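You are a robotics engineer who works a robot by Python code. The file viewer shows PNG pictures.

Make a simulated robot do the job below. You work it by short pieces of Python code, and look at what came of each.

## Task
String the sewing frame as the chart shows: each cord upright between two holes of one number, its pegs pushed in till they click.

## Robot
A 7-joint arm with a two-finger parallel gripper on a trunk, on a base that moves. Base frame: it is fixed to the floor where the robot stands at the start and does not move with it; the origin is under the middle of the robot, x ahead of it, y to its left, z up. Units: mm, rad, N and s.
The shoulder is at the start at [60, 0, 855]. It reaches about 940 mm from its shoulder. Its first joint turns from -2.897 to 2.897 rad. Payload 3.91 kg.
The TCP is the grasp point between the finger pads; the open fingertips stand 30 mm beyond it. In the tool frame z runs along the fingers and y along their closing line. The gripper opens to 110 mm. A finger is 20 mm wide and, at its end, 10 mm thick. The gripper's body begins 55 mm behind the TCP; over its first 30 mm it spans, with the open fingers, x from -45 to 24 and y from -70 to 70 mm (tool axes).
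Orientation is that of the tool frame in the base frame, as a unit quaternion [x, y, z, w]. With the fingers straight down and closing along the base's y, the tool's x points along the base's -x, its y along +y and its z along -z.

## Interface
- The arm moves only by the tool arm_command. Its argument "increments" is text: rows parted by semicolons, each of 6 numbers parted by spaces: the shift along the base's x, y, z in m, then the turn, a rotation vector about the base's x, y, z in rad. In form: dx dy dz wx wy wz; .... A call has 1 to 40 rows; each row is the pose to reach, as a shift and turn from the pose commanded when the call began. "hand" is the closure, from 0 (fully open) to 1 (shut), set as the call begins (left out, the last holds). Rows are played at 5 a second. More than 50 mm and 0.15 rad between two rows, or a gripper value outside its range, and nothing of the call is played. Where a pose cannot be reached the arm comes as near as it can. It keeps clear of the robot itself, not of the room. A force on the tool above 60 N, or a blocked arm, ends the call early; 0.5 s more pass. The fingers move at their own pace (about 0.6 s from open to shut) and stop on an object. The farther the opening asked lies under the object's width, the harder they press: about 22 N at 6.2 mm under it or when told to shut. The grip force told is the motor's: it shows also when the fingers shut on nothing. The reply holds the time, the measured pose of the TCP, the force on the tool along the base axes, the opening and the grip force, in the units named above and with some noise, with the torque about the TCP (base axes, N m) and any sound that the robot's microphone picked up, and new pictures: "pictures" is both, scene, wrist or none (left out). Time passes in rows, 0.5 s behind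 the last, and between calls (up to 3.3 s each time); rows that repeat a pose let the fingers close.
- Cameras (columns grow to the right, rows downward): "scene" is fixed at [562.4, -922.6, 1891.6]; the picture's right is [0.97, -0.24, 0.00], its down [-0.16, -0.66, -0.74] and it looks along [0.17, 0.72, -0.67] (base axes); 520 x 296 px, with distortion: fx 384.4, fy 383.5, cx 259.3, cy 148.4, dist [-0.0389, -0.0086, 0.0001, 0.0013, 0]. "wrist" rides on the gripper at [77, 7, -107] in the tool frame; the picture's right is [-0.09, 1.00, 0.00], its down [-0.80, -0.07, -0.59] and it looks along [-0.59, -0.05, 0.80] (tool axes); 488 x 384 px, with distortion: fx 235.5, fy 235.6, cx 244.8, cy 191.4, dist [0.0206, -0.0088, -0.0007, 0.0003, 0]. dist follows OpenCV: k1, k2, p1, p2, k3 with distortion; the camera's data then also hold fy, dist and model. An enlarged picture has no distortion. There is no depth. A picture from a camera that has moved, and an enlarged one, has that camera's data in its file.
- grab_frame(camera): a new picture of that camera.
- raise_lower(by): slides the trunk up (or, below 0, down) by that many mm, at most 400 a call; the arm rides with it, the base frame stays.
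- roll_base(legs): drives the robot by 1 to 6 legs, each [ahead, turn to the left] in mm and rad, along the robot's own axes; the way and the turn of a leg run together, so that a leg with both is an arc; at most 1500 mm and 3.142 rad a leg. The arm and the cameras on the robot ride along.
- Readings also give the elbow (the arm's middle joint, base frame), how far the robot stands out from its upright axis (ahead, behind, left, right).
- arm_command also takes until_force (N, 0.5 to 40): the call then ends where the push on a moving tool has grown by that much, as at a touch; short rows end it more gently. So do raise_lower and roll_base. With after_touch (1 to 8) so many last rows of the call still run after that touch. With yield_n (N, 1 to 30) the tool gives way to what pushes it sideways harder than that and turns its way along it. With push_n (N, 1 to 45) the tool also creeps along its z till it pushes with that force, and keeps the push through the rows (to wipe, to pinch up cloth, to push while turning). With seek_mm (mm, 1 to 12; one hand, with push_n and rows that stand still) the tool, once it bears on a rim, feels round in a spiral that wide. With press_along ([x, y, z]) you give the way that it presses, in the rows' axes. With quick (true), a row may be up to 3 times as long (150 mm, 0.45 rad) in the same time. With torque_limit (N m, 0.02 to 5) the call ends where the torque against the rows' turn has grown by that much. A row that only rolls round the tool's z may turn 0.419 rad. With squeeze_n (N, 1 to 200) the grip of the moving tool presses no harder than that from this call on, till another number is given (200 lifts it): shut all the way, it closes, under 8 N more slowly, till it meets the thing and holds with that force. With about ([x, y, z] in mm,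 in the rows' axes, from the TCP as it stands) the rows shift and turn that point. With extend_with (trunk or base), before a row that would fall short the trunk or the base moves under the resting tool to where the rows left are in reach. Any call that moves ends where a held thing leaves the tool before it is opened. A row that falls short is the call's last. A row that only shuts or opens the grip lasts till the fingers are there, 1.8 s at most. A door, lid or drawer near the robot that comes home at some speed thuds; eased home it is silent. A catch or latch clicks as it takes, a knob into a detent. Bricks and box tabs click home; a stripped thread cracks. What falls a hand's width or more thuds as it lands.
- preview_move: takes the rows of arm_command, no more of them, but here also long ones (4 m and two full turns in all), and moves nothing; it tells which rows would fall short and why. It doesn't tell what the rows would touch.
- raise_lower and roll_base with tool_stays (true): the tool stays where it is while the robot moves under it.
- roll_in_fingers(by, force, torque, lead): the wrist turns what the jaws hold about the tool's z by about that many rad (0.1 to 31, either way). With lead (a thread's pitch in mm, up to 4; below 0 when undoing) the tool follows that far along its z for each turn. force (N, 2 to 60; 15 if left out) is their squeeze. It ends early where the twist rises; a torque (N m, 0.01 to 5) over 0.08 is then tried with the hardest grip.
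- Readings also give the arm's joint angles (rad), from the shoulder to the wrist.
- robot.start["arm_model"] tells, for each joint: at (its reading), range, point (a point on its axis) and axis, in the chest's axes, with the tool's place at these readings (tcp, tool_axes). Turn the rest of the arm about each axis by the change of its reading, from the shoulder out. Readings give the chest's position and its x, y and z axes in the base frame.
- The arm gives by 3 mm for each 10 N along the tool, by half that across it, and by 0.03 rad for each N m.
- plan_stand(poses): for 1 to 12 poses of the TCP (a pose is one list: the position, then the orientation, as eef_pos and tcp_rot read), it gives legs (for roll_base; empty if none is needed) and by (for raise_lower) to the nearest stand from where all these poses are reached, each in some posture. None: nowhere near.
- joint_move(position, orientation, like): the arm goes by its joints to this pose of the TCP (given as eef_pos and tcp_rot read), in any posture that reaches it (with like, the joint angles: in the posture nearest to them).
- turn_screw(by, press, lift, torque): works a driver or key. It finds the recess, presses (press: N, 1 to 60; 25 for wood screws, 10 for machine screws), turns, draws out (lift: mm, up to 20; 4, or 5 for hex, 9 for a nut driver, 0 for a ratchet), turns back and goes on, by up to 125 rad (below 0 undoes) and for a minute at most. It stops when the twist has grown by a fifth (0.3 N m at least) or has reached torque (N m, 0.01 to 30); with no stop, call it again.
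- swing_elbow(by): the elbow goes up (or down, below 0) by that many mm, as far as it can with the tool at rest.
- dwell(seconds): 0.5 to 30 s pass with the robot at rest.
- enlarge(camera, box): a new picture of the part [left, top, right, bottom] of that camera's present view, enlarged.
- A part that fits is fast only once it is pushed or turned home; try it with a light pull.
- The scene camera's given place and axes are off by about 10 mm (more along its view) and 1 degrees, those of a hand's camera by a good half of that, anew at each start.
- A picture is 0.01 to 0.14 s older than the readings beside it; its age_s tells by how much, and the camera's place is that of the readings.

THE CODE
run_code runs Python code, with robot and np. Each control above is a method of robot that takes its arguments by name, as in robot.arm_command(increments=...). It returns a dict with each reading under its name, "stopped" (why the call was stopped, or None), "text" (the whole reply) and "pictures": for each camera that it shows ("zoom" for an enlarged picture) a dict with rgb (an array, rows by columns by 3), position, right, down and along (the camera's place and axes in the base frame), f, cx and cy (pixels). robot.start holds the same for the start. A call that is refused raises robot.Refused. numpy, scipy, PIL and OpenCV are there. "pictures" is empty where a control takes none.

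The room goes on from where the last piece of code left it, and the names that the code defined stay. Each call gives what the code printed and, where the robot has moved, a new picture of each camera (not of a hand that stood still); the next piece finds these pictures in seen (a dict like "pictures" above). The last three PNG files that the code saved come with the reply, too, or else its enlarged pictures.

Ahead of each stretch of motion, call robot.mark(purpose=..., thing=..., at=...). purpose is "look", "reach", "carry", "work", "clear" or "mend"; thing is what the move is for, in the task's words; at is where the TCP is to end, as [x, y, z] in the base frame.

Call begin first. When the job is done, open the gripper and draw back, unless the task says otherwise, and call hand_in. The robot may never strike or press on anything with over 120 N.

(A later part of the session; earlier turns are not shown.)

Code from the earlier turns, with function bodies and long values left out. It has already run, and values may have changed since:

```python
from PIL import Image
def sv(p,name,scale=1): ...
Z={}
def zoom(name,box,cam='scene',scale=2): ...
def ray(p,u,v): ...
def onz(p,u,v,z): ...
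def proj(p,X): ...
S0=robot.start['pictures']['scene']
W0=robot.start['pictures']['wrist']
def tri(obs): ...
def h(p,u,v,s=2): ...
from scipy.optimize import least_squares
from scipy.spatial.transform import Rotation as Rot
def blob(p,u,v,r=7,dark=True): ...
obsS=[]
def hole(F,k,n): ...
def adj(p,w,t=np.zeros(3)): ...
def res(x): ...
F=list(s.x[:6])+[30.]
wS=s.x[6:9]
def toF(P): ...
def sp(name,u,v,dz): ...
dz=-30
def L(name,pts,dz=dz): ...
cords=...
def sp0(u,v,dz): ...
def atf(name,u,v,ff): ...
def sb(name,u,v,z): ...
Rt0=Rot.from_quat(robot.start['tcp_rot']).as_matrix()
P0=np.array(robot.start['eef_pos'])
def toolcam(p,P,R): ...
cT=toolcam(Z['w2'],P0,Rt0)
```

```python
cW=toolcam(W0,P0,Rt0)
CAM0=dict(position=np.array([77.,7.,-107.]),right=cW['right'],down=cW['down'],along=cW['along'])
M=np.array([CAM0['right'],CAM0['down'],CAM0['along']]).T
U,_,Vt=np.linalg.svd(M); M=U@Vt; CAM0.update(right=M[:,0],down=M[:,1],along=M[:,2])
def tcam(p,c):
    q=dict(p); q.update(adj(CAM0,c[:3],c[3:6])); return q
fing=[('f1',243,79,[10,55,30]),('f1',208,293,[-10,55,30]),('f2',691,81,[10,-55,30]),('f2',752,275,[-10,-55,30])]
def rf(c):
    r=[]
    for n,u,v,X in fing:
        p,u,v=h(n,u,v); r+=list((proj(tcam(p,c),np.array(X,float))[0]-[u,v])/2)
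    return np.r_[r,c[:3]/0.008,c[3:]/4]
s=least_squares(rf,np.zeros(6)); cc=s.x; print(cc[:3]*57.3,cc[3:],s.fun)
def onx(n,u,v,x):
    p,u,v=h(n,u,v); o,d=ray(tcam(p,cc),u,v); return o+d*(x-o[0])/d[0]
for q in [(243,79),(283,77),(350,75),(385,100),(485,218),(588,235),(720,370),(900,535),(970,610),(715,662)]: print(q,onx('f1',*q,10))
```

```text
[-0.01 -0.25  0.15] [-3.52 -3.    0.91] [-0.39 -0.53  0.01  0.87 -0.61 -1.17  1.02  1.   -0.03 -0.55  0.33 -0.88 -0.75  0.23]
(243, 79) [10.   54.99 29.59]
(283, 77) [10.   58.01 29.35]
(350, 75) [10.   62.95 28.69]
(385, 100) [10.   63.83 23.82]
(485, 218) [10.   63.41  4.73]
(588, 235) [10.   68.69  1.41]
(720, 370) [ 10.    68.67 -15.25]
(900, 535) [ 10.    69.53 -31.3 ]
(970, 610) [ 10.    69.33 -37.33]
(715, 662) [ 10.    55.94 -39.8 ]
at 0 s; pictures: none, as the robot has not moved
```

```python
AM=robot.start['arm_model']
Q0=np.array(AM['at']);QR=np.array(AM['range']);JP=np.array(AM['point']);JA=np.array(AM['axis']);JA/=np.linalg.norm(JA,axis=1)[:,None]
T0p=np.array(AM['tcp']);T0R=np.array(AM['tool_axes']).T
U,_,Vt=np.linalg.svd(T0R);T0R=U@Vt
def rod(a,t):
    K=np.array([[0,-a[2],a[1]],[a[2],0,-a[0]],[-a[1],a[0],0]]);return np.eye(3)+np.sin(t)*K+(1-np.cos(t))*K@K
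def Rz(t): return rod(np.array([0,0,1.]),t)
def fk(q,st):
    # st=(x,y,heading,zchest) in whichever frame
    R=Rz(st[2]);t=np.array([st[0],st[1],st[3]],float);ps=[];ax=[]
    for i in range(7):
        ps.append(R@JP[i]+t);ax.append(R@JA[i])
        Ri=rod(JA[i],q[i]-Q0[i]); t=t+R@(JP[i]-Ri@JP[i]); R=R@Ri
    return R@T0p+t,R@T0R,np.array(ps),np.array(ax)
QN=np.array([0,0.2,0,1.7,0,0.9,0])
def ik(P,R,st,q,n=60,wn=0.03,qn=None):
    q=np.array(q,float)
    for it in range(n):
        p,r,ps,ax=fk(q,st)
        e=np.r_[(P-p)/300,Rot.from_matrix(R@r.T).as_rotvec()]
        J=np.vstack([np.cross(ax,p-ps).T/300,ax.T])
        mid=QR.mean(1);hw=(QR[:,1]-QR[:,0])/2;u=(q-mid)/hw
        g=-wn*(u**5*4+np.array([0,0,1,0,0,0,0])*q*0.7)
        Jp=J.T@np.linalg.inv(J@J.T+1e-3*np.eye(6))
        dq=Jp@e+(np.eye(7)-Jp@J)@g*(it<n-6)
        m=np.abs(dq).max()
        if m>0.3:dq*=0.3/m
        q=np.clip(q+dq,QR[:,0],QR[:,1])
    p,r,ps,ax=fk(q,st)
    return q,np.linalg.norm(P-p)+300*np.linalg.norm(Rot.from_matrix(R@r.T).as_rotvec())
EX,EY,EZ=np.eye(3)
def gR(p,u,a,c):
    p=np.array(p,float);u=np.array(u,float);a=np.radians(a)
    z=-u*np.cos(a)+p*np.sin(a);x=c*(p*np.cos(a)+u*np.sin(a));return np.array([x,np.cross(z,x),z]).T
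def gP(C,R,d=22): return np.array(C,float)-R[:,2]*d
BOX={'table':([-97,-652,-120],[565,630,-38]),'board':([-37,-319,-38],[221,319,0]),'bar':([41,-319,262],[85,319,306]),
 'postR':([45,-308,0],[90,-266,341]),'postL':([45,266,0],[90,308,341]),'wall':([570,-2000,-800],[700,2000,2000]),
 'table2':([-30,-1800,-120],[635,-770,10]),'chartfoot':([240,84,-38],[435,508,-30])}
for i in range(7): BOX['chart%d'%i]=([240+i*20,84,-38+i*40],[400,508,2+i*40])
BLO=np.array([b[0] for b in BOX.values()],float);BHI=np.array([b[1] for b in BOX.values()],float);BN=list(BOX)
HS=[((x,y,z),14) for x in(-31,10) for y in(-58,-30,0,30,58) for z in(-69,-95)]+[((0,0,-135),45),((0,0,-170),48),((-50,0,-125),22),((88,7,-120),22),((55,0,-135),14)]
def clear(q,st,P=None,R=None):
    S=[];N=[]
    if q is not None:
        p,r,ps,ax=fk(q,st)
        for a,b,rad,nm in((ps[1],ps[3],62,'upper'),(ps[3],ps[4],58,'fore'),(ps[4],ps[5],52,'fore')):
            for t in np.linspace(0,1,7): S.append(np.r_[a+(b-a)*t,rad]);N.append(nm)
    else: p,r=P,R
    for c,rad in HS: S.append(np.r_[p+r@np.array(c,float),rad]);N.append('hand%s'%(c,))
    S=np.array(S);D=np.linalg.norm(np.maximum(np.maximum(BLO[None]-S[:,None,:3],S[:,None,:3]-BHI[None]),0),axis=2)-S[:,3:4]
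    i,j=np.unravel_index(D.argmin(),D.shape);return round(D[i,j]),N[i],BN[j]
def hl(n): return -30.*(n-8.5)
def top(n,a,c): R=gR(EX,EZ,a,c);return gP([26,hl(n),276],R),R
def bot(n,a,c): R=gR(-EZ,-EX,a,c);return gP([0,hl(n),15],R),R
def pick(C,p,a,c): R=gR(p,EZ,a,c);return gP([C[0],C[1],-30],R),R
def best(PR,st,seeds=None):
    out=[]
    for q7 in(-2.2,0,2.2):
        q=np.array([-np.arctan2(PR[0][1]-st[1],PR[0][0]-st[0])+st[2],0.3,0,1.6,0,0.8,q7])
        q,e=ik(*PR,st,q)
        if e<2: out.append((np.minimum(q-QR[:,0],QR[:,1]-q).min(),q))
    if not out: return None
    return max(out,key=lambda t:t[0])[1]
def rep(name,PR,st):
    q=best(PR,st)
    print(name.ljust(12),'X' if q is None else (q.round(2),clear(q,st)))
print(fk(Q0,(0,0,0,855))[:2])
for st in [(-330,-400,0,340),(-280,-330,0,360),(-450,-350,0,330)]:
    print(st)
    for nm,C in dict(Ba=(464,-519),Bb=(402,-482),Wa=(437,-357),Bc=(337,-302),Wb=(290,-441),Bd=(259,-315)).items(): rep(nm,pick(C,-EY,15,1),st)
    for n in(3,9,14):
        rep('top%d B'%n,top(n,15,1),st);rep('bot%d A'%n,bot(n,20,-1),st)
```

```text
(array([ 389. , -135.3,  888.5]), array([[-1., -0.,  0.],
       [-0.,  1.,  0.],
       [ 0.,  0., -1.]]))
(-330, -400, 0, 340)
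Ba           X
Bb           (array([ 0.08,  1.36,  0.1 ,  0.91, -0.46,  0.91, -1.34]), (57, 'upper', 'postR'))
Wa           (array([-0.17,  1.58, -0.12,  0.41, -0.15,  1.19, -1.35]), (-32, 'upper', 'bar'))
Bc           (array([-0.22,  1.23,  0.06,  1.2 , -0.43,  0.82, -1.02]), (17, 'upper', 'postR'))
Wb           (array([-0.01,  1.11,  0.03,  1.53, -0.55,  0.59, -1.08]), (71, 'fore', 'postR'))
Bd           (array([-0.25,  1.09,  0.02,  1.58, -0.48,  0.6 , -0.89]), (30, 'fore', 'postR'))
top3 B       (array([-1.14,  0.71,  0.06,  1.27, -0.32,  1.07, -1.82]), (46, 'hand(10, -58, -69)', 'postL'))
bot3 A       (array([-1.58,  1.35, -0.17,  1.34, -1.35,  1.1 , -0.51]), (41, 'hand(-31, -58, -69)', 'table'))
top9 B       (array([-0.79,  0.34,  0.27,  1.93, -0.44,  0.8 , -1.8 ]), (53, 'hand(10, -58, -69)', 'bar'))
bot9 A       (array([-1.61,  1.21, -0.19,  1.99, -1.64,  1.04,  0.07]), (41, 'hand(-31, 30, -69)', 'table'))
top14 B      (array([-0.53,  0.06,  0.25,  2.3 , -0.35,  0.62, -2.09]), (46, 'hand(10, 58, -69)', 'postR'))
bot14 A      (array([-1.57,  1.28, -0.18,  2.37, -1.89,  1.15,  0.57]), (41, 'hand(-31, -58, -69)', 'table'))
(-280, -330, 0, 360)
Ba           (array([ 0.16,  1.51, -0.07,  0.64, -0.22,  0.96, -1.61]), (6, 'upper', 'postR'))
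Bb           (array([ 0.2 ,  1.28,  0.09,  1.16, -0.54,  0.73, -1.33]), (37, 'upper', 'postR'))
Wa           (array([-0.01,  1.36,  0.08,  0.98, -0.45,  0.86, -1.24]), (-9, 'upper', 'postR'))
Bc           (array([-0.14,  1.16,  0.02,  1.49, -0.51,  0.6 , -0.98]), (39, 'upper', 'postR'))
Wb           (array([ 0.08,  1.09, -0.03,  1.69, -0.64,  0.41, -1.07]), (64, 'upper', 'postR'))
Bd           (array([-0.2 ,  1.06, -0.06,  1.8 , -0.57,  0.39, -0.86]), (36, 'hand(-31, 58, -69)', 'board'))
top3 B       (array([-1.04,  0.54,  0.23,  1.67, -0.47,  0.91, -1.63]), (46, 'hand(10, -58, -69)', 'postL'))
bot3 A       (array([-1.67,  1.31, -0.15,  1.6 , -1.38,  1.11, -0.27]), (41, 'hand(-31, -30, -69)', 'table'))
top9 B       (array([-0.81,  0.18,  0.24,  2.23, -0.45,  0.66, -1.75]), (53, 'hand(10, -58, -69)', 'bar'))
bot9 A       (array([-1.69,  1.27, -0.13,  2.15, -1.63,  1.1 ,  0.3 ]), (41, 'hand(-31, -58, -69)', 'table'))
top14 B      (array([ 0.98, -0.9 ,  1.24,  2.56,  1.05,  0.95,  2.7 ]), (46, 'hand(10, 58, -69)', 'postR'))
bot14 A      (array([-1.67,  1.45, -0.08,  2.47, -1.82,  1.21,  0.83]), (41, 'hand(-31, 58, -69)', 'table'))
(-450, -350, 0, 330)
Ba           X
Bb           X
Wa           X
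Bc           X
Wb           (array([ 0.09,  1.36,  0.1 ,  0.86, -0.45,  0.95, -1.37]), (14, 'fore', 'bar'))
Bd           (array([-0.11,  1.28,  0.07,  1.04, -0.43,  0.9 , -1.16]), (-47, 'fore', 'postR'))
top3 B       (array([-0.89,  0.75,  0.13,  1.18, -0.35,  1.09, -2.02]), (46, 'hand(10, -58, -69)', 'postL'))
bot3 A       (array([-1.42,  1.31, -0.26,  1.46, -1.55,  0.94, -0.4 ]), (41, 'hand(-31, 30, -69)', 'table'))
top9 B       (array([-0.45,  0.42,  0.38,  1.79, -0.47,  0.83, -2.05]), (53, 'hand(10, 0, -69)', 'bar'))
bot9 A       (array([-1.4 ,  1.22, -0.32,  2.04, -1.97,  0.97,  0.22]), (41, 'hand(-31, -58, -69)', 'table'))
top14 B      (array([-0.04,  0.22,  0.5 ,  2.08, -0.38,  0.67, -2.35]), (46, 'hand(10, 58, -69)', 'postR'))
bot14 A      (array([-1.24,  1.29, -0.35,  2.36, -2.31,  1.22,  0.63]), (41, 'hand(-31, 58, -69)', 'table'))
at 0 s; pictures: none, as the robot has not moved
```

```python
def stF(x,y,hd,zc):
    p=toF([x,y,zc]); return (p[0],p[1],hd-F[3],p[2])
def interp(A,B,n):
    w=Rot.from_matrix(B[1]@A[1].T).as_rotvec()
    return [(A[0]+(B[0]-A[0])*t,Rot.from_rotvec(w*t).as_matrix()@A[1]) for t in np.linspace(0,1,n+1)[1:]]
def sim(wps,st,q,verbose=True):
    q=np.array(q);A=fk(q,st)[:2]
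    for nm,B in wps:
        worst=(999,);em=0;mg=9
        for P,R in interp(A,B,10):
            q,e=ik(P,R,st,q,n=14);em=max(em,e);worst=min(worst,clear(q,st));mg=min(mg,np.minimum(q-QR[:,0],QR[:,1]-q).min())
        if verbose:print(nm.ljust(8),q.round(2),'err %.0f margin %.2f'%(em,mg),worst,'elbow',fk(q,st)[2][3].round(0))
        A=B
    return q
def sh(PR,d): return (PR[0]+np.array(d,float),PR[1])
for d,up in((180,170),(240,170)):
    st=stF(d,0,0,855+up);print(np.round(st,2))
    w=[]
    for nm,C,p,n in(('Wd',(-58,-13),EY,16),('Wc',(-42,455),EY,15),('We',(74,552),-EX,14)):
        pk=pick(C,p,25,1)
        w+=[('pre',sh(pk,[-20,0,120])),(nm,pk),('lift',sh(pk,[-30,0,340]))]
        if nm=='We': w+=[('turn',sh(pick((-120,350),EY,25,1),[0,0,340]))]
        w+=[('pretop',sh(top(n,25,1),[-80,0,0])),('top',top(n,25,1)),('back',sh(top(n,25,1),[-90,0,0])),('P2',sh(bot(n,28,-1),[-45,0,0])),('bot',bot(n,20,-1)),('back',sh(bot(n,20,-1),[-90,0,50]))]
    sim(w,st,Q0)
```

```text
[-472.75  211.64   -0.57  239.69]
pre      [0.17 0.49 0.05 2.02 0.38 0.95 0.61] err 0 margin 0.46 (67, 'fore', 'bar') elbow [-263.   38.  557.]
Wd       [0.15 0.78 0.06 1.96 0.45 0.73 0.51] err 0 margin 0.54 (25, 'hand(-31, 30, -69)', 'board') elbow [-199.  -12.  483.]
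lift     [0.16 0.17 0.01 1.77 0.32 1.5  0.79] err 0 margin 0.51 (43, 'hand(10, 58, -95)', 'bar') elbow [-346.  113.  608.]
pretop   [ 0.28  0.31 -0.17  1.68  0.51  0.97  1.89] err 0 margin 0.55 (91, 'hand(-31, 58, -69)', 'bar') elbow [-325.   61.  590.]
top      [ 0.16  0.44 -0.18  1.49  0.5   0.98  2.03] err 0 margin 0.90 (39, 'hand(10, 58, -69)', 'postR') elbow [-280.   44.  567.]
back     [ 0.27  0.3  -0.19  1.7   0.52  0.97  1.86] err 0 margin 0.87 (47, 'hand(10, 58, -69)', 'postR') elbow [-329.   64.  592.]
P2       [0.76 0.9  0.2  2.01 1.79 0.86 0.23] err 0 margin 0.53 (67, 'hand(-31, 30, -69)', 'table') elbow [-337. -129.  448.]
bot      [0.75 0.99 0.26 1.93 1.87 0.93 0.16] err 0 margin 0.57 (41, 'hand(-31, 30, -69)', 'table') elbow [-326. -145.  416.]
back     [0.9  0.83 0.22 2.09 1.7  1.02 0.22] err 0 margin 0.48 (47, 'hand(-31, -58, -69)', 'table') elbow [-383. -123.  470.]
pre      [-0.82  0.42  0.25  2.18  0.71  0.45  1.41] err 50 margin 0.00 (52, 'hand(-31, 58, -69)', 'postL') elbow [-242.  235.  572.]
Wc       [-0.74  0.75  0.31  2.11  0.99  0.23  1.  ] err 0 margin 0.39 (48, 'fore', 'bar') elbow [-142.  241.  492.]
lift     [-1.08  0.05 -0.04  1.92  0.46  1.01  1.83] err 0 margin 0.41 (47, 'fore', 'bar') elbow [-372.  206.  617.]
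pretop   [-0.04  0.28 -0.5   1.77  0.61  0.97  1.83] err 0 margin 0.38 (63, 'hand(-31, 58, -69)', 'postL') elbow [-313.   95.  596.]
top      [ 0.03  0.39 -0.3   1.58  0.54  0.96  2.02] err 0 margin 0.82 (41, 'hand(10, 58, -69)', 'postR') elbow [-280.   71.  577.]
back     [ 0.19  0.24 -0.24  1.79  0.53  0.93  1.88] err 0 margin 0.78 (49, 'hand(10, 58, -69)', 'postR') elbow [-336.   86.  600.]
P2       [0.68 0.87 0.14 2.1  1.89 0.92 0.16] err 0 margin 0.44 (67, 'hand(-31, -58, -69)', 'table') elbow [-318. -117.  457.]
bot      [0.7  0.97 0.24 2.02 1.96 0.97 0.08] err 0 margin 0.48 (41, 'hand(-31, -58, -69)', 'table') elbow [-314. -137.  425.]
back     [0.88 0.8  0.21 2.18 1.77 1.04 0.14] err 0 margin 0.38 (47, 'hand(-31, -58, -69)', 'table') elbow [-377. -116.  478.]
pre      [-1.26  1.9   2.57  1.1   2.86  2.01  0.56] err 856 margin 0.00 (24, 'upper', 'board') elbow [-150.  431.  147.]
We       [-1.19  2.03  2.57  0.96  2.86  2.01  0.6 ] err 511 margin 0.00 (85, 'upper', 'table') elbow [-146.  403.  100.]
lift     [-1.27  1.02  2.57  0.03  2.86  2.01  0.55] err 540 margin 0.00 (98, 'upper', 'table') elbow [-199.  393.  464.]
turn     [ 2.86 -1.47  1.61  0.03  1.83  0.29  3.  ] err 1843 margin 0.00 (-58, 'fore', 'bar') elbow [-70.  36. 278.]
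pretop   [ 2.86 -0.89  2.07  0.03  2.25  1.2   3.  ] err 1508 margin 0.00 (-58, 'fore', 'bar') elbow [-138.   61.  466.]
top      [ 2.86 -1.14  1.55  0.03  1.75  1.11  3.  ] err 776 margin 0.00 (-58, 'fore', 'bar') elbow [-103.   46.  401.]
back     [ 2.86 -1.05  1.59  0.03  1.8   1.01  3.  ] err 719 margin 0.00 (81, 'fore', 'bar') elbow [-117.   50.  429.]
P2       [ 2.86 -0.72  1.48  0.03  1.64  0.62  3.  ] err 1110 margin 0.00 (133, 'fore', 'bar') elbow [-195.   73.  528.]
bot      [ 2.86 -0.63  2.53  0.03  2.65  1.23  3.  ] err 1522 margin 0.00 (-34, 'fore', 'bar') elbow [-190.   88.  529.]
back     [ 2.86 -1.43  2.49  0.03  2.78  0.53  3.  ] err 1747 margin 0.00 (-58, 'fore', 'bar') elbow [-64.  50. 263.]
[-422.12  179.43   -0.57  239.69]
pre      [0.2  0.39 0.06 2.22 0.4  0.87 0.55] err 0 margin 0.35 (65, 'hand(-31, 58, -95)', 'bar') elbow [-242.   25.  577.]
Wd       [0.18 0.71 0.07 2.17 0.51 0.61 0.41] err 0 margin 0.35 (25, 'hand(-31, 30, -69)', 'board') elbow [-167.  -39.  503.]
lift     [ 0.16  0.02 -0.01  1.96  0.32  1.47  0.75] err 0 margin 0.37 (43, 'hand(10, 58, -95)', 'bar') elbow [-338.  117.  619.]
pretop   [ 0.34  0.18 -0.14  1.87  0.5   0.93  1.83] err 0 margin 0.57 (91, 'hand(-31, 58, -69)', 'bar') elbow [-312.   62.  607.]
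top      [ 0.23  0.29 -0.12  1.71  0.48  0.92  1.99] err 0 margin 0.71 (39, 'hand(10, 58, -69)', 'postR') elbow [-273.   41.  593.]
back     [ 0.36  0.17 -0.14  1.88  0.51  0.94  1.8 ] err 0 margin 0.68 (47, 'hand(10, 58, -69)', 'postR') elbow [-316.   64.  608.]
P2       [0.8  0.85 0.13 2.16 1.8  0.95 0.12] err 0 margin 0.37 (67, 'hand(-31, 0, -69)', 'table') elbow [-302. -156.  462.]
bot      [0.81 0.95 0.24 2.1  1.87 1.01 0.04] err 0 margin 0.41 (41, 'hand(-31, -58, -69)', 'table') elbow [-300. -176.  430.]
back     [0.99 0.79 0.19 2.23 1.65 1.07 0.13] err 0 margin 0.34 (47, 'hand(-31, 30, -69)', 'table') elbow [-361. -148.  481.]
pre      [-0.92  0.37  0.28  2.26  0.79  0.36  1.45] err 203 margin 0.00 (23, 'hand(10, 58, -69)', 'bar') elbow [-213.  217.  580.]
Wc       [-0.7   0.77  0.51  2.21  1.11  0.04  0.94] err 0 margin 0.30 (35, 'fore', 'bar') elbow [-87. 204. 488.]
lift     [-1.21 -0.02 -0.03  2.    0.44  0.95  1.97] err 0 margin 0.32 (45, 'fore', 'bar') elbow [-346.  165.  620.]
pretop   [-0.09  0.13 -0.56  1.95  0.56  0.93  1.8 ] err 0 margin 0.25 (63, 'hand(-31, 58, -69)', 'postL') elbow [-308.   91.  612.]
top      [ 0.05  0.24 -0.27  1.79  0.51  0.89  1.99] err 0 margin 0.63 (41, 'hand(10, 58, -69)', 'postR') elbow [-275.   66.  600.]
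back     [ 0.26  0.1  -0.2   1.96  0.5   0.91  1.83] err 0 margin 0.60 (49, 'hand(10, 58, -69)', 'postR') elbow [-326.   86.  614.]
P2       [0.72 0.83 0.07 2.25 1.88 1.01 0.05] err 0 margin 0.28 (67, 'hand(-31, 0, -69)', 'table') elbow [-282. -145.  468.]
bot      [ 0.77  0.93  0.22  2.18  1.95  1.05 -0.03] err 0 margin 0.32 (41, 'hand(-31, 58, -69)', 'table') elbow [-287. -170.  436.]
back     [0.97 0.77 0.18 2.32 1.71 1.09 0.05] err 0 margin 0.25 (47, 'hand(-31, -58, -69)', 'table') elbow [-356. -143.  487.]
pre      [-1.65  1.7   2.57  0.07  1.28  2.01 -1.38] err 1048 margin 0.00 (12, 'upper', 'board') elbow [-210.  493.  222.]
We       [-1.3   2.06  2.57  1.33  2.86  2.01  0.76] err 953 margin 0.00 (68, 'upper', 'table') elbow [-125.  397.   89.]
lift     [-1.43  0.83  2.57  0.03  2.86  2.01  0.78] err 661 margin 0.00 (69, 'upper', 'table') elbow [-219.  356.  521.]
turn     [ 2.86 -1.38  0.97  0.03  1.14  0.25  3.  ] err 1553 margin 0.00 (-58, 'fore', 'bar') elbow [-27.  13. 334.]
pretop   [ 2.86 -0.45  2.13  0.03  2.29  1.49  3.  ] err 1314 margin 0.00 (-58, 'fore', 'bar') elbow [-206.   65.  574.]
top      [ 2.86 -1.06  1.44  0.03  1.6   1.17  3.  ] err 1019 margin 0.00 (-58, 'fore', 'bar') elbow [-66.  18. 429.]
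back     [ 2.86 -1.1   1.6   0.03  1.78  1.    3.  ] err 742 margin 0.00 (25, 'fore', 'bar') elbow [-58.  15. 412.]
P2       [ 2.86 -0.81  1.38  0.03  1.52  0.63  3.  ] err 1081 margin 0.00 (110, 'upper', 'bar') elbow [-122.   35.  506.]
bot      [ 2.86 -0.95  0.32  0.03  0.53  0.65  3.  ] err 1617 margin 0.00 (-58, 'fore', 'bar') elbow [-99.  54. 491.]
back     [ 2.86 -0.73  0.31  0.03  0.52  0.86  3.  ] err 1679 margin 0.00 (-58, 'fore', 'bar') elbow [-156.   72.  546.]
at 0 s; pictures: none, as the robot has not moved
```

```python
import pickle
LOG=[]
class G: pass
g=G(); g.last=robot.start
FO=np.array(F[:3]); FR=Rz(F[3])   # fixed working frame (not changed by later calibration)
def toF(P): return FR.T@(np.array(P,float)-FO)
def toB(P): return FR@np.array(P,float)+FO
def pose(r=None):
    r=r or g.last; return toF(r['eef_pos']),FR.T@Rot.from_quat(r['tcp_rot']).as_matrix()
def stand(r=None):
    r=r or g.last; c=toF(r['chest position']); hd=r['robot x, y, heading'][2]; return (c[0],c[1],hd-F[3],c[2])
def show(r,tag=''):
    g.last=r; LOG.append((tag,{k:v for k,v in r.items() if k!='pictures'}))
    P,R=pose(r)
    print(tag,'t',r['clock'],'P',P.round(1),'z',R[:,2].round(3).tolist(),'x',R[:,0].round(3).tolist(),'Fo',(FR.T@np.array(r['ft_force'])).round(1),'w',r['gripper_width'],r['grasp_force'],'q',np.round(r['joint angles'],2),'stop',r['stopped'])
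    known=('clock','eef_pos','tcp_rot','ft_force','ft_torque','gripper_width','grasp_force','joint angles','elbow','trunk travel','robot x','stands out','chest ')
    ex=[l for l in r['text'].split('\n') if not l.startswith(known)]
    if ex: print('   >>',' | '.join(ex))
    return r
def mark(purpose,thing,P): robot.mark(purpose=purpose,thing=thing,at=[round(float(v),1) for v in toB(P)])
robot.mark(purpose='reach',thing='white cord in front of the frame',at=[578,-135,1058])
show(robot.raise_lower(by=170),'raise')
r=show(robot.roll_base(legs=[[190,0]]),'roll'); print(r['text']); print(stand())
rs=[robot.grab_frame(camera='wrist') for i in range(6)]
print(rs[0].keys()); print([ (x.get('eef_pos'),x.get('tcp_rot'),x['pictures']['wrist']['position'],x.get('clock')) for x in rs])
```

```text
raise t 2.6 P [-367.2  -14.3  272.5] z [0.0, 0.0, -1.0] x [-0.844, 0.537, 0.0] Fo [0.7 1.  0.8] w 109.9 0.1 q [ 0.44 -0.01  0.05  2.11  0.    1.04 -0.39] stop None
roll t 4.4 P [-210.1 -116.6  272.4] z [0.0, 0.0, -1.0] x [-0.843, 0.538, 0.0] Fo [0.5 0.8 0.3] w 109.9 0.1 q [ 0.44 -0.01  0.05  2.11  0.    1.04 -0.39] stop None
clock: 4.4
eef_pos: [577.8, -136.0, 1057.7]
tcp_rot: [0.001, 1.0, 0.0, 0.0]
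ft_force: [0.0, 1.0, 0.3]
ft_torque: [-0.02, -0.01, -0.01]
gripper_width: 109.9
grasp_force: 0.1
joint angles: [0.442, -0.01, 0.052, 2.107, 0.0, 1.045, -0.391]
elbow: [280.3, -14.3, 1405.3]
trunk travel left (down, up): [-470.0, 140.0]
robot x, y, heading: [189.1, -3.1, 0.001]
stands out: [444.0, 250.0, 258.0, 258.0]
chest position: [190.2, -1.0, 1025.5]
chest axes: [[1.0, -0.0018, -0.0002], [0.0018, 1.0, 0.0], [0.0002, 0.0, 1.0]]
(np.float64(-464.67777836429934), np.float64(205.31885826354696), np.float64(-0.5655684598005154), np.float64(240.19103355805908))
dict_keys(['stopped', 'text', 'taken', 'pictures'])
[(None, None, array([ 501.4, -129. , 1164.8]), None), (None, None, array([ 501.4, -129. , 1164.8]), None), (None, None, array([ 501.4, -129. , 1164.8]), None), (None, None, array([ 501.4, -129. , 1164.8]), None), (None, None, array([ 501.4, -129. , 1164.8]), None), (None, None, array([ 501.4, -129. , 1164.8]), None)]
at 4 s; pictures: scene, wrist
```

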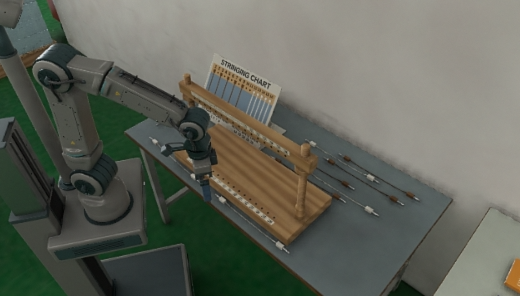

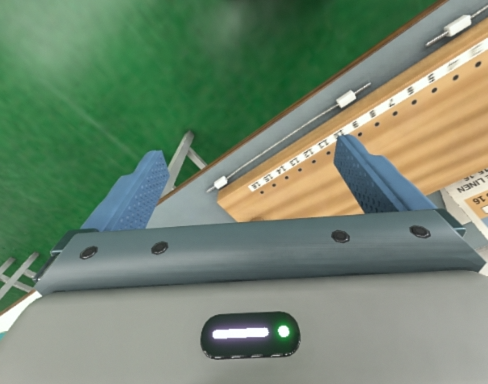

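```python
def wz(name,box,save=True,scale=2):
    p=robot.enlarge(camera='wrist',box=[float(b) for b in box])['pictures']['zoom']; p=dict(p); Z[name]=p
    if save: sv(p,name+'.png',scale)
    return p
p=wz('v1a',[200,105,340,215]); p=wz('v1b',[320,10,488,142]); p=wz('v1c',[320,65,401,129])
print(rs[0]['text'],rs[0]['taken']); print({k:v for k,v in p.items() if k!='rgb'}); print(p['position'].tolist(),p['right'].tolist())
```

```text
taken 
{'position': array([ 501.4, -129. , 1164.8]), 'right': array([ 0.09,  1.  , -0.  ]), 'down': array([ 0.8 , -0.07,  0.59]), 'along': array([ 0.59, -0.05, -0.81]), 'f': 1426.9, 'cx': -451.1, 'cy': 759.2, 'age_s': 0.042}
[501.4, -129.0, 1164.8] [0.0892, 0.996, -0.0012]
at 4 s; pictures: v1a.png, v1b.png, v1c.png
```

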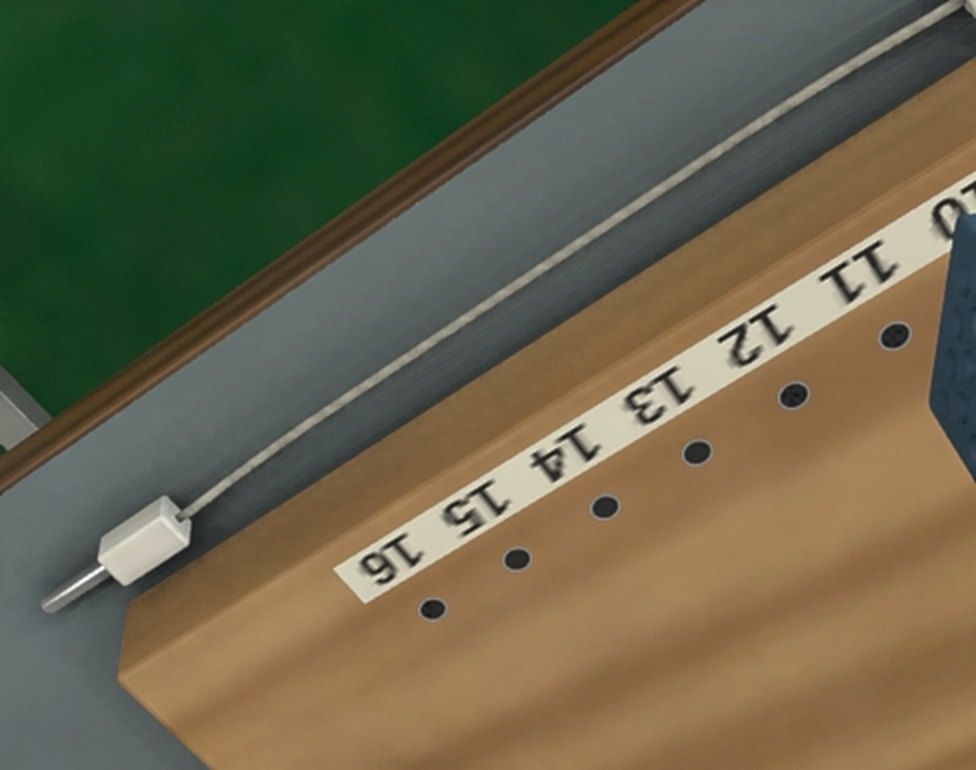

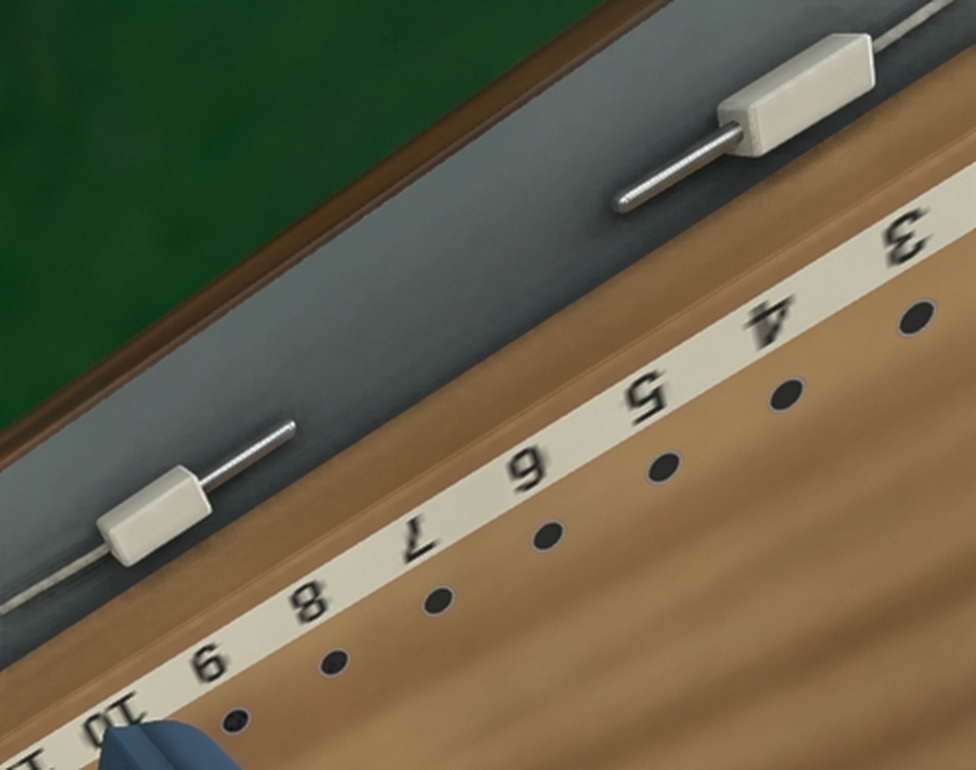

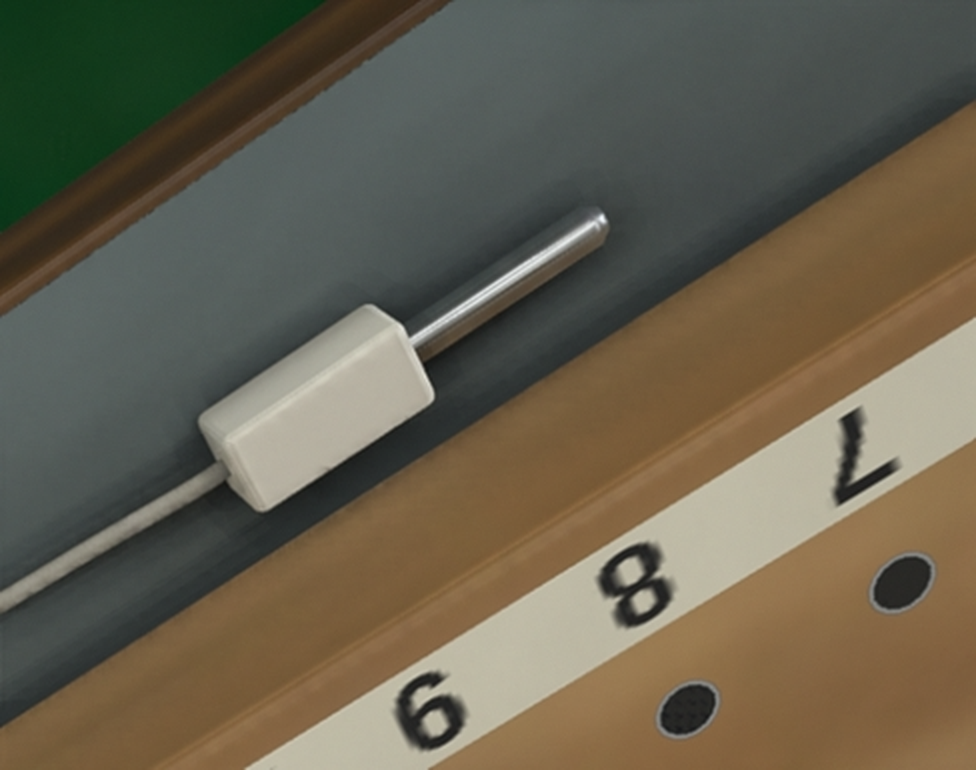

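```python
def camRt(p):
    M=np.array([p['right'],p['down'],p['along']],float).T; U,_,Vt=np.linalg.svd(M); return FR.T@(U@Vt),toF(p['position'])
MO=[]  # (tool->given camera) samples
def addmount(r,p):
    P,R=pose(r); Rc,tc=camRt(p); MO.append(np.r_[R.T@(tc-P),Rot.from_matrix(R.T@Rc@MR0.T).as_rotvec()])
MR0=np.array([CAM0['right'],CAM0['down'],CAM0['along']]).T
addmount(robot.start,W0); addmount(g.last,Z['v1a'])
def mount():
    m=np.mean(MO,0); return Rot.from_rotvec(m[3:]).as_matrix()@MR0,m[:3]
def toolpose(p):
    Rc,tc=camRt(p); Rm,tm=mount(); R=Rc@Rm.T; return tc-R@tm,R
def isw(p): return abs(p['position'][2]-1891.6)>0.2
CAL=dict(w=np.zeros(6),s=np.zeros(6),fr=np.array([0,0,0,0,41.4,275.8,30.]))
def cam(p,cal=None):
    cal=cal or CAL
    if '_Rt' not in p: p['_Rt']=camRt(p)
    Rc,tc=p['_Rt']; c=cal['w'] if isw(p) else cal['s']
    R=Rc@Rot.from_rotvec(c[:3]).as_matrix(); q={k:p[k] for k in('f','cx','cy','fy','dist') if k in p}
    q.update(position=tc+Rc@c[3:],right=R[:,0],down=R[:,1],along=R[:,2]); return q
def axes(fr=None):
    fr=CAL['fr'] if fr is None else fr; return Rz(fr[3])
def H(k,n,fr=None):
    fr=CAL['fr'] if fr is None else fr
    v=np.array([0,-fr[6]*(n-8.5),0.])+(np.array([fr[4],0,fr[5]]) if k=='T' else 0)
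    return fr[:3]+Rz(fr[3])@v
OBS=[(k,n,{a:b for a,b in p.items() if a!='rgb'},u,v,0.3) for k,n,p,u,v in obsS]
def lite(p): return {a:b for a,b in p.items() if a!='rgb'}
def addh(name,k,n,u,v,r):
    p,u,v=h(name,u,v); u,v=blob(p,u,v,r=r); OBS.append((k,n,lite(p),u,v,max(0.3,p['f']*0.0006)))
for n,q in zip(range(16,10,-1),[(432,608),(516,559),(604,506),(697,452),(793,395),(894,335)]): addh('v1a','B',n,*q,10)
for n,q in zip(range(9,2,-1),[(235,720),(334,662),(438,600),(547,535),(663,466),(786,394),(916,317)]): addh('v1b','B',n,*q,12)
TOBS=[(lite(h(n,u,v)[0]),*h(n,u,v)[1:],np.array(X,float),2.5) for n,u,v,X in fing]   # points known in the tool frame
def solve(verbose=True):
    for o in TOBS: o[0]['_tp']=toolpose(o[0])
    def un(x): return dict(w=x[:6],s=x[6:12],fr=x[12:19])
    def rs(x):
        cal=un(x);r=[]
        for k,n,p,u,v,sg in OBS: r+=list((proj(cam(p,cal),H(k,n,cal['fr']))[0]-[u,v])/sg)
        for p,u,v,X,sg in TOBS:
            P,R=p['_tp']; r+=list((proj(cam(p,cal),P+R@X)[0]-[u,v])/sg)
        return np.r_[r,x[:3]/0.008,x[3:6]/4,x[6:9]/0.014,x[9:12]/10,(x[18]-30)/0.05]
    s=least_squares(rs,np.r_[CAL['w'],CAL['s'],CAL['fr']],x_scale=np.r_[[.01]*3,[3]*3,[.01]*3,[5]*3,1,1,1,.01,1,1,.1],loss='soft_l1',f_scale=2)
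    CAL.update(un(s.x)); sd=np.sqrt(np.diag(np.linalg.inv(s.jac.T@s.jac)))
    if verbose:
        print('w',(s.x[:3]*57.3).round(2),s.x[3:6].round(2),'sd',(sd[:3]*57.3).round(2),sd[3:6].round(2))
        print('s',(s.x[6:9]*57.3).round(2),s.x[9:12].round(1))
        print('fr',s.x[12:15].round(2),round(s.x[15]*57.3,3),s.x[16:].round(2),'sd',sd[12:].round(2),'rms',np.std(s.fun).round(2))
    return s
s=solve()
def c(name,u,v):
    p,u,v=h(name,u,v); return cam(p),u,v
def rel(P): return axes().T@(P-CAL['fr'][:3])
print('board corner top/bot',rel(tri([c('v1a',118,679),c('s3',626,428)])[0]),rel(tri([c('v1a',130,602),c('s3',624,467)])[0]))
for a,b in [((603,221),(438,455)),((410,328),(499,478))]:
    X,e=tri([c('v1c',*a),c('t3',*b)]);print(rel(X),e)
X,e=tri([c('v1b',619,205),c('t3',285,334)]);print(rel(X),e)
```

```text
w [-0.03  0.32  0.18] [-3.74  3.09  2.73] sd [0.35 0.3  0.2 ] [0.92 0.96 0.6 ]
s [-0.67 -0.04  0.65] [-5.3  4.   6.6]
fr [-12.38   0.98 -17.13] -0.41 [ 45.42 275.29  30.01] sd [1.88 1.03 1.75 0.   2.09 0.86 0.05] rms 0.36
board corner top/bot [ -36.19 -318.35   -0.98] [ -35.58 -318.11  -41.08]
[-49.86  40.93 -46.53] [0.4, 0.4]
[-48.56  12.32 -43.39] [4.7, 4.7]
[-50.02 133.01 -48.25] [0.0, 0.0]
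at 4 s; pictures: none, as the robot has not moved
```

```python
def crop(name,box,k,out):
    im=Image.fromarray(np.asarray(Z[name]['rgb']).astype(np.uint8)).crop(box)
    im.resize((im.width*k,im.height*k),Image.BICUBIC).save(out)
crop('t3',(205,210,295,290),10,'c1.png')
for a,b in [((400,324),(475,494)),((435,396),(501,474)),((265,512),(551,516)),((226,438),(528,535))]:
    X,e=tri([c('v1c',*a),c('t3',*b)]);print(rel(X),e)
print(tri([c('v1a',47,606),c('s3',640,515)]), rel(tri([c('v1a',47,606),c('s3',640,515)])[0]))
p=zoom('s6',[255,220,341.7,269.3]); p=zoom('s7',[285,185,371.7,234.3])
```

```text
[-57.61  10.26 -37.92] [0.0, 0.0]
[-44.44  10.54 -38.2 ] [0.2, 0.2]
[-42.66 -15.8  -41.77] [0.4, 0.4]
[-55.17 -15.84 -42.72] [0.4, 0.4]
(array([ -64.76, -341.69,  -62.01]), [0.2, 0.2]) [ -49.92 -343.04  -44.89]
s6 (295, 520, 3) {'f': 2269.5, 'cx': 28.3, 'cy': -424.3}
s7 (295, 520, 3) {'f': 2280.9, 'cx': -151.0, 'cy': -218.0}
at 4 s; pictures: c1.png, s6.png, s7.png
```

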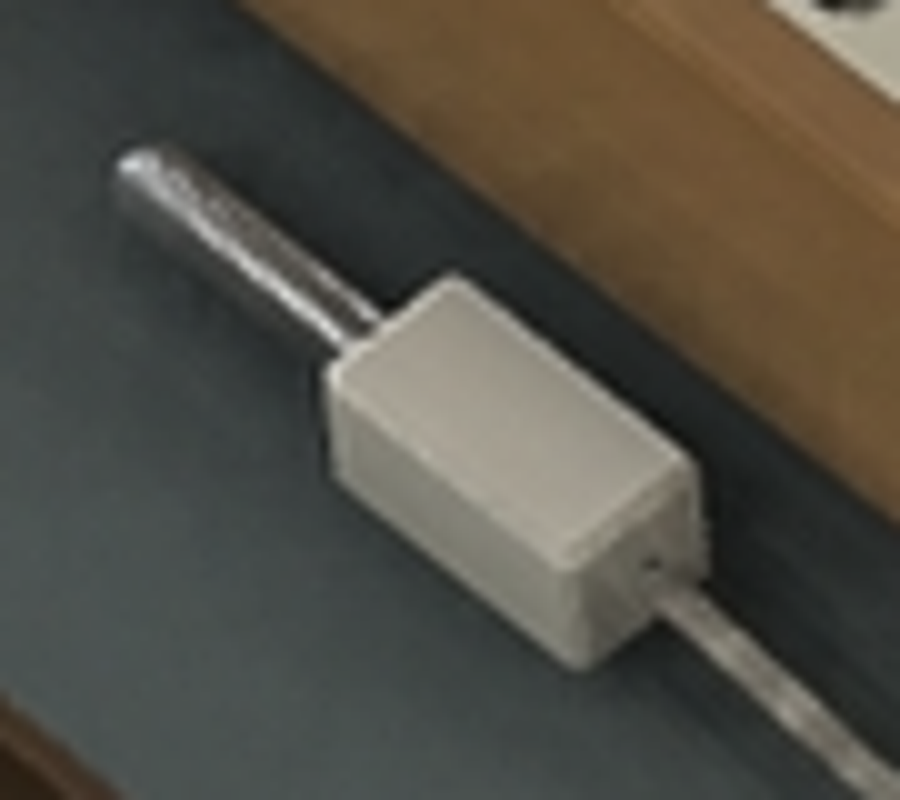

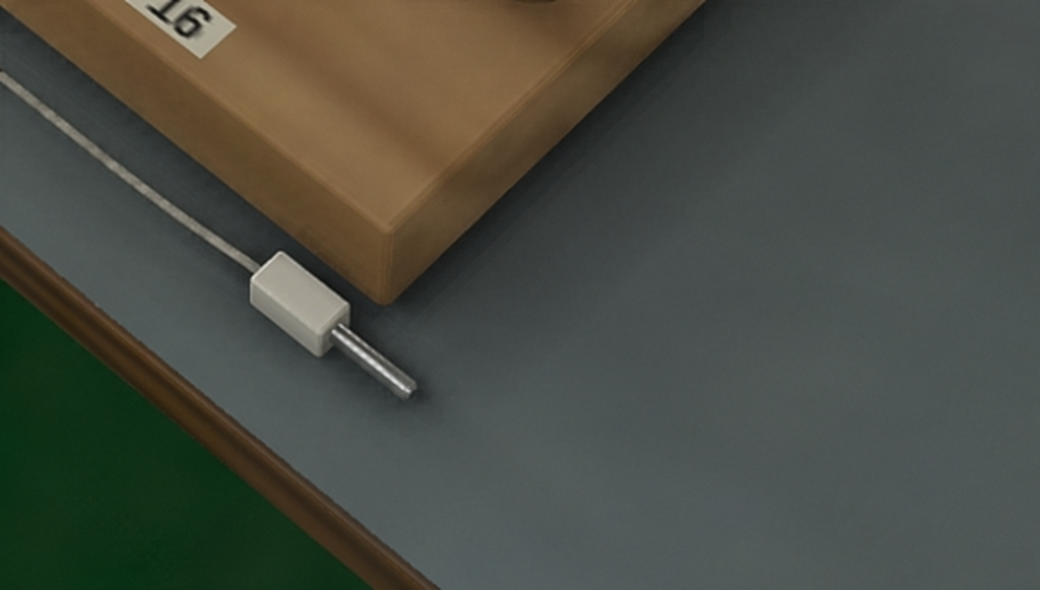

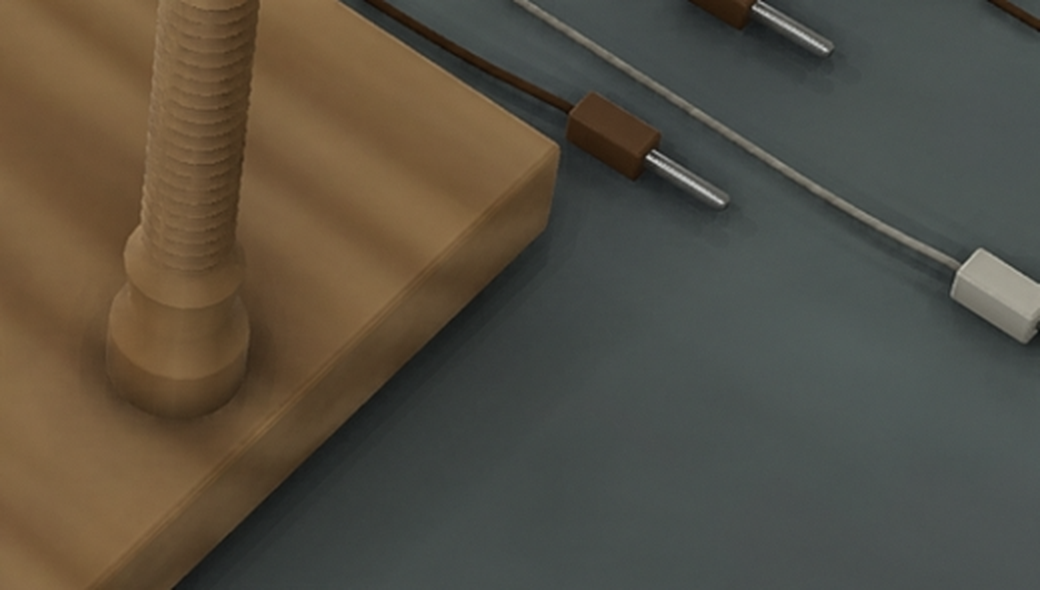

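```python
def rebase():
    global FO,FR,F
    fr=CAL['fr']; FO=toB(fr[:3]); F=list(F); F[3]+=fr[3]; FR=Rz(F[3]); CAL['fr']=np.r_[0,0,0,0,fr[4:]]
    for o in OBS: o[2].pop('_Rt',None)
    for o in TOBS: o[0].pop('_Rt',None)
    for p in list(Z.values())+[S0,W0]: p.pop('_Rt',None)
rebase(); s=solve()
def oz(name,u,v,z): return onz(*c(name,u,v),z)
print('edge',tri([c('v1a',47,606),c('s6',410,391)]), tri([c('v1a',167,495),c('s6',251,276)]),tri([c('v1a',125,585),c('s6',349,306)]))
TZ=-54.
print('table front',oz('v1a',0,493,TZ),oz('v1a',703,0,TZ),oz('v1b',673,0,TZ),oz('s6',440,590,TZ),oz('s2',167,169,TZ))
print('table back',oz('r2',697,136,TZ),oz('s4',325,32,TZ),'right',oz('r2',352,590,TZ))
for k,(n,pts) in cords.items():
    P=np.array([oz(n,u,v,TZ+7.5) for u,v in pts]); print(k,P[:,:2].round(0).tolist(),np.linalg.norm(np.diff(P,axis=0),axis=1).round(1))
print('hidden tip',oz('s4',287,135,TZ+7.5))
print('chart foot',oz('s5',553,432,TZ),oz('t2',330,412,TZ),oz('t2',604,216,TZ),oz('t2',450,124,TZ))
print('posts',oz('s3',703,283,0),oz('s2',562,225,0),'corners',oz('s2',435,273,0),oz('s2',673,126,0),oz('s3',901,166,0))
def of(name,u,v,ff):
    o,d=ray(*c(name,u,v)); return o+d*(ff-o[0])/d[0]
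print('bar',of('s1',176,208,45.4),of('s1',173,264,45.4),of('s5',397,190,45.4),of('s5',411,268,45.4))
print('leg',oz('r1',517,366,-FO[2]),oz('r2',428,556,-FO[2]),FO,stand())
```

```text
w [-0.03  0.32  0.18] [-3.74  3.09  2.73] sd [0.35 0.3  0.2 ] [0.92 0.96 0.6 ]
s [-0.67 -0.04  0.65] [-5.3  4.   6.6]
fr [-0.  0.  0.] 0.0 [ 45.42 275.29  30.01] sd [1.88 1.03 1.75 0.   2.09 0.86 0.05] rms 0.36
edge (array([ -50.43, -342.4 ,  -43.83]), [0.2, 0.2]) (array([ -56.48, -283.44,  -44.18]), [2.6, 2.6]) (array([ -44.04, -313.15,  -38.23]), [0.2, 0.2])
table front [ -88.22 -329.77  -54.  ] [-88.07 -72.02 -54.  ] [-87.62 157.95 -54.  ] [ -87.97 -386.24  -54.  ] [-89.53 650.49 -54.  ]
table back [ 574.23 -649.45  -54.  ] [575.33 276.49 -54.  ] right [  20.69 -648.72  -54.  ]
Wa [[445.0, -14.0], [446.0, -40.0], [447.0, -72.0], [445.0, -338.0], [447.0, -370.0], [447.0, -398.0]] [ 26.5  31.8 265.8  32.4  27.9]
Ba [[471.0, -176.0], [473.0, -204.0], [474.0, -236.0], [473.0, -502.0], [473.0, -532.0], [473.0, -561.0]] [ 28.   31.7 266.4  30.1  29.1]
Bb [[410.0, -139.0], [409.0, -168.0], [411.0, -199.0], [412.0, -464.0], [411.0, -495.0], [411.0, -524.0]] [ 28.7  31.3 265.   31.1  29.1]
Bc [[347.0, -282.0], [347.0, -313.0], [348.0, -342.0]] [31.  29.4]
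Wb [[300.0, -422.0], [301.0, -453.0], [300.0, -482.0]] [31.2 29.2]
Bd [[268.0, -295.0], [269.0, -325.0], [271.0, -354.0]] [30.4 28.9]
Bd2 [[258.0, 31.0], [260.0, 4.0], [262.0, -27.0]] [27.4 30.8]
Wc [[-33.0, 516.0], [-34.0, 492.0], [-35.0, 453.0], [-47.0, 194.0], [-49.0, 160.0], [-50.0, 132.0]] [ 23.6  39.6 259.   33.6  28.3]
Wd [[-50.0, 42.0], [-49.0, 16.0], [-50.0, -19.0], [-49.0, -283.0], [-50.0, -313.0], [-49.0, -342.0]] [ 25.9  35.5 263.3  30.6  29.1]
We [[39.0, 570.0], [68.0, 571.0], [99.0, 569.0], [228.0, 562.0], [287.0, 563.0]] [ 28.9  30.8 129.7  58.5]
hidden tip [503.56 233.28 -46.5 ]
chart foot [248.72 520.33 -54.  ] [259.74  95.13 -54.  ] [439.66  94.66 -54.  ] [440.36 190.7  -54.  ]
posts [  68.47 -286.66    0.  ] [ 69.56 287.53   0.  ] corners [-36.38 316.73   0.  ] [216.45 316.98   0.  ] [ 218.68 -317.75    0.  ]
bar [  45.4  -319.79  305.77] [  45.4  -321.8   268.07] [ 45.4  315.93 305.18] [ 45.4  315.97 262.49]
leg [ -47.01  588.5  -768.18] [ 511.08 -614.14 -768.18] [681.5   69.35 768.18] (np.float64(-453.74407046690806), np.float64(201.10015468925656), np.float64(-0.5584140327766189), np.float64(257.31809182713755))
at 4 s; pictures: none, as the robot has not moved
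```

```python
BOX={'table':([-89,-652,-140],[577,652,-54]),'board':([-37,-319,-54],[220,319,0]),'bar':([45,-320,262],[89,320,306]),
 'postR':([46,-310,0],[92,-264,343]),'postL':([46,264,0],[92,310,343]),'wall':([578,-2000,-800],[700,2000,2000]),
 'table2':([-30,-1800,-140],[640,-770,0]),'chartfoot':([246,92,-54],[443,523,-46])}
for i in range(7): BOX['chart%d'%i]=([246+i*19,92,-54+i*42],[410,523,-12+i*42])
BLO=np.array([b[0] for b in BOX.values()],float);BHI=np.array([b[1] for b in BOX.values()],float);BN=list(BOX)
def now():
    return g.tp if getattr(g,'tp',None) is not None else pose()
def fresh():
    p=robot.grab_frame(camera='wrist')['pictures']['wrist']; g.img=dict(p); g.tp=toolpose(p); return g.tp
def path(wps,v=42,w=0.13,k=3,start=None):
    A=start or now(); T=[0];Ps=[A[0]];Rs=[A[1]]
    for B in wps:
        vv=B[2] if len(B)>2 else v
        T.append(T[-1]+max(np.linalg.norm(B[0]-Ps[-1])/vv,np.linalg.norm(Rot.from_matrix(B[1]@Rs[-1].T).as_rotvec())/w,1e-3)); Ps.append(np.array(B[0],float));Rs.append(B[1])
    from scipy.spatial.transform import Slerp
    n=max(1,int(np.ceil(T[-1]+k-1e-6))); sc=(n-k)/T[-1] if n>k else 1; T=np.array(T)*sc
    sl=Slerp(T,Rot.from_matrix(np.array(Rs))); Ps=np.array(Ps); out=[]
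    for i in range(1,n+1):
        ts=np.clip(i-np.linspace(0,k,11),0,T[-1])
        out.append((np.array([np.interp(ts,T,Ps[:,j]).mean() for j in range(3)]),sl(ts).mean().as_matrix()))
    return out
def rows(pts,A=None):
    A=A or now()
    return '; '.join(' '.join('%.5f'%x for x in np.r_[FR@(P-A[0])/1000,FR@Rot.from_matrix(R@A[1].T).as_rotvec()]) for P,R in pts)
def check(pts,st=None,q=None,verbose=True):
    st=st or stand(); q=np.array(g.last['joint angles'] if q is None else q); worst=(999,);em=0;mg=9;dq=0;q6=9
    for P,R in pts:
        q1,e=ik(P,R,st,q,n=10,wn=0.01);dq=max(dq,np.abs(q1-q).max());q=q1;em=max(em,e);worst=min(worst,clear(q,st));mg=min(mg,np.minimum(q-QR[:,0],QR[:,1]-q).min());q6=min(q6,abs(q[5]))
    if verbose: print('rows',len(pts),'q',q.round(2),'err %.0f margin %.2f dq %.2f q6min %.2f'%(em,mg,dq,q6),worst)
    return q
def preview(pts):
    r=robot.preview_move(increments=rows(pts[:40])); print('preview:',r['text'][:400].replace('\n',' | ')); return r
def hw(w): return float(np.clip(1-w/110.,0,1))
def run(pts,tag='',width=None,**kw):
    if width is not None: kw['hand']=hw(width)
    r=robot.arm_command(increments=rows(pts),pictures='wrist',**kw)
    p=r['pictures']['wrist']; addmount(r,p); g.img=dict(p); g.tp=toolpose(p)
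    show(r,tag); e=g.tp[0]-pts[-1][0]; print('   off',e.round(2),(Rot.from_matrix(g.tp[1]@pts[-1][1].T).as_rotvec()*57.3).round(2),'elbow',toF(r['elbow']).round(0),'chest z %.0f'%stand()[3])
    return r
def go(wps,tag='',width=None,v=42,w=0.13,k=3,**kw):
    return run(path(wps,v,w,k),tag,width,**kw)
fresh()
R1=gR(-EY,EZ,0,-1); Ppin=np.array([-50,-333,-54+1.5+30])
pts=path([(Ppin+[0,0,75],R1)]); check(pts); preview(pts)
mark('reach','pin of the white cord in front of the frame',Ppin)
run(pts,'hover',width=24)
print(np.array(MO).round(4))
```

```text
rows 12 q [ 0.33  0.92 -0.11  1.37  0.11  0.86  0.54] err 0 margin 0.46 dq 0.11 q6min 0.82 (26, 'hand(10, 58, -69)', 'postR')
preview: every row is in reach
hover t 7.1 P [ -50.2 -333.2   53. ] z [-0.002, 0.004, -1.0] x [0.004, 1.0, 0.003] Fo [ 0.9 -0.3 -0.2] w 24.4 0.0 q [ 0.32  0.92 -0.13  1.36  0.13  0.87  0.53] stop None
   >> joints allow a turn about the tool's z of: [2.967, -4.189]
   off [ 0.81 -0.14  0.32] [ 0.15  0.12 -0.15] elbow [-199.  -83.  459.] chest z 257
[[  76.9     6.9  -106.6     0.      0.      0.  ]
 [  76.41    6.85 -107.1     0.      0.     -0.  ]
 [  76.93    8.26 -106.45    0.     -0.     -0.  ]]
at 7 s; pictures: scene, wrist
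```

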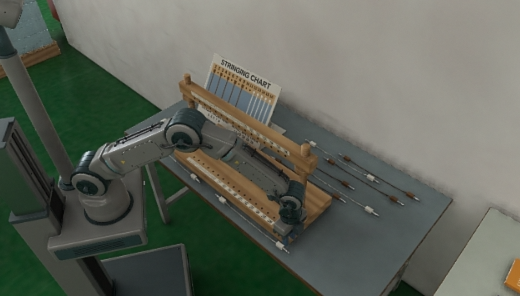

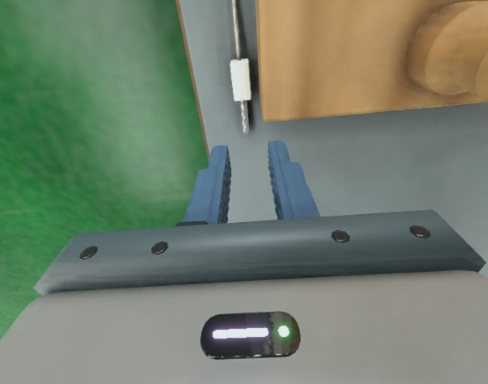

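```python
p=wz('v2a',[195,52,301,136]); p=wz('v2b',[205,132,291,200]); p=zoom('s8',[255,220,341.7,269.3])
```

```text
s8 (295, 520, 3) {'f': 2269.5, 'cx': 28.3, 'cy': -424.3}
at 7 s; pictures: v2a.png, v2b.png, s8.png
```

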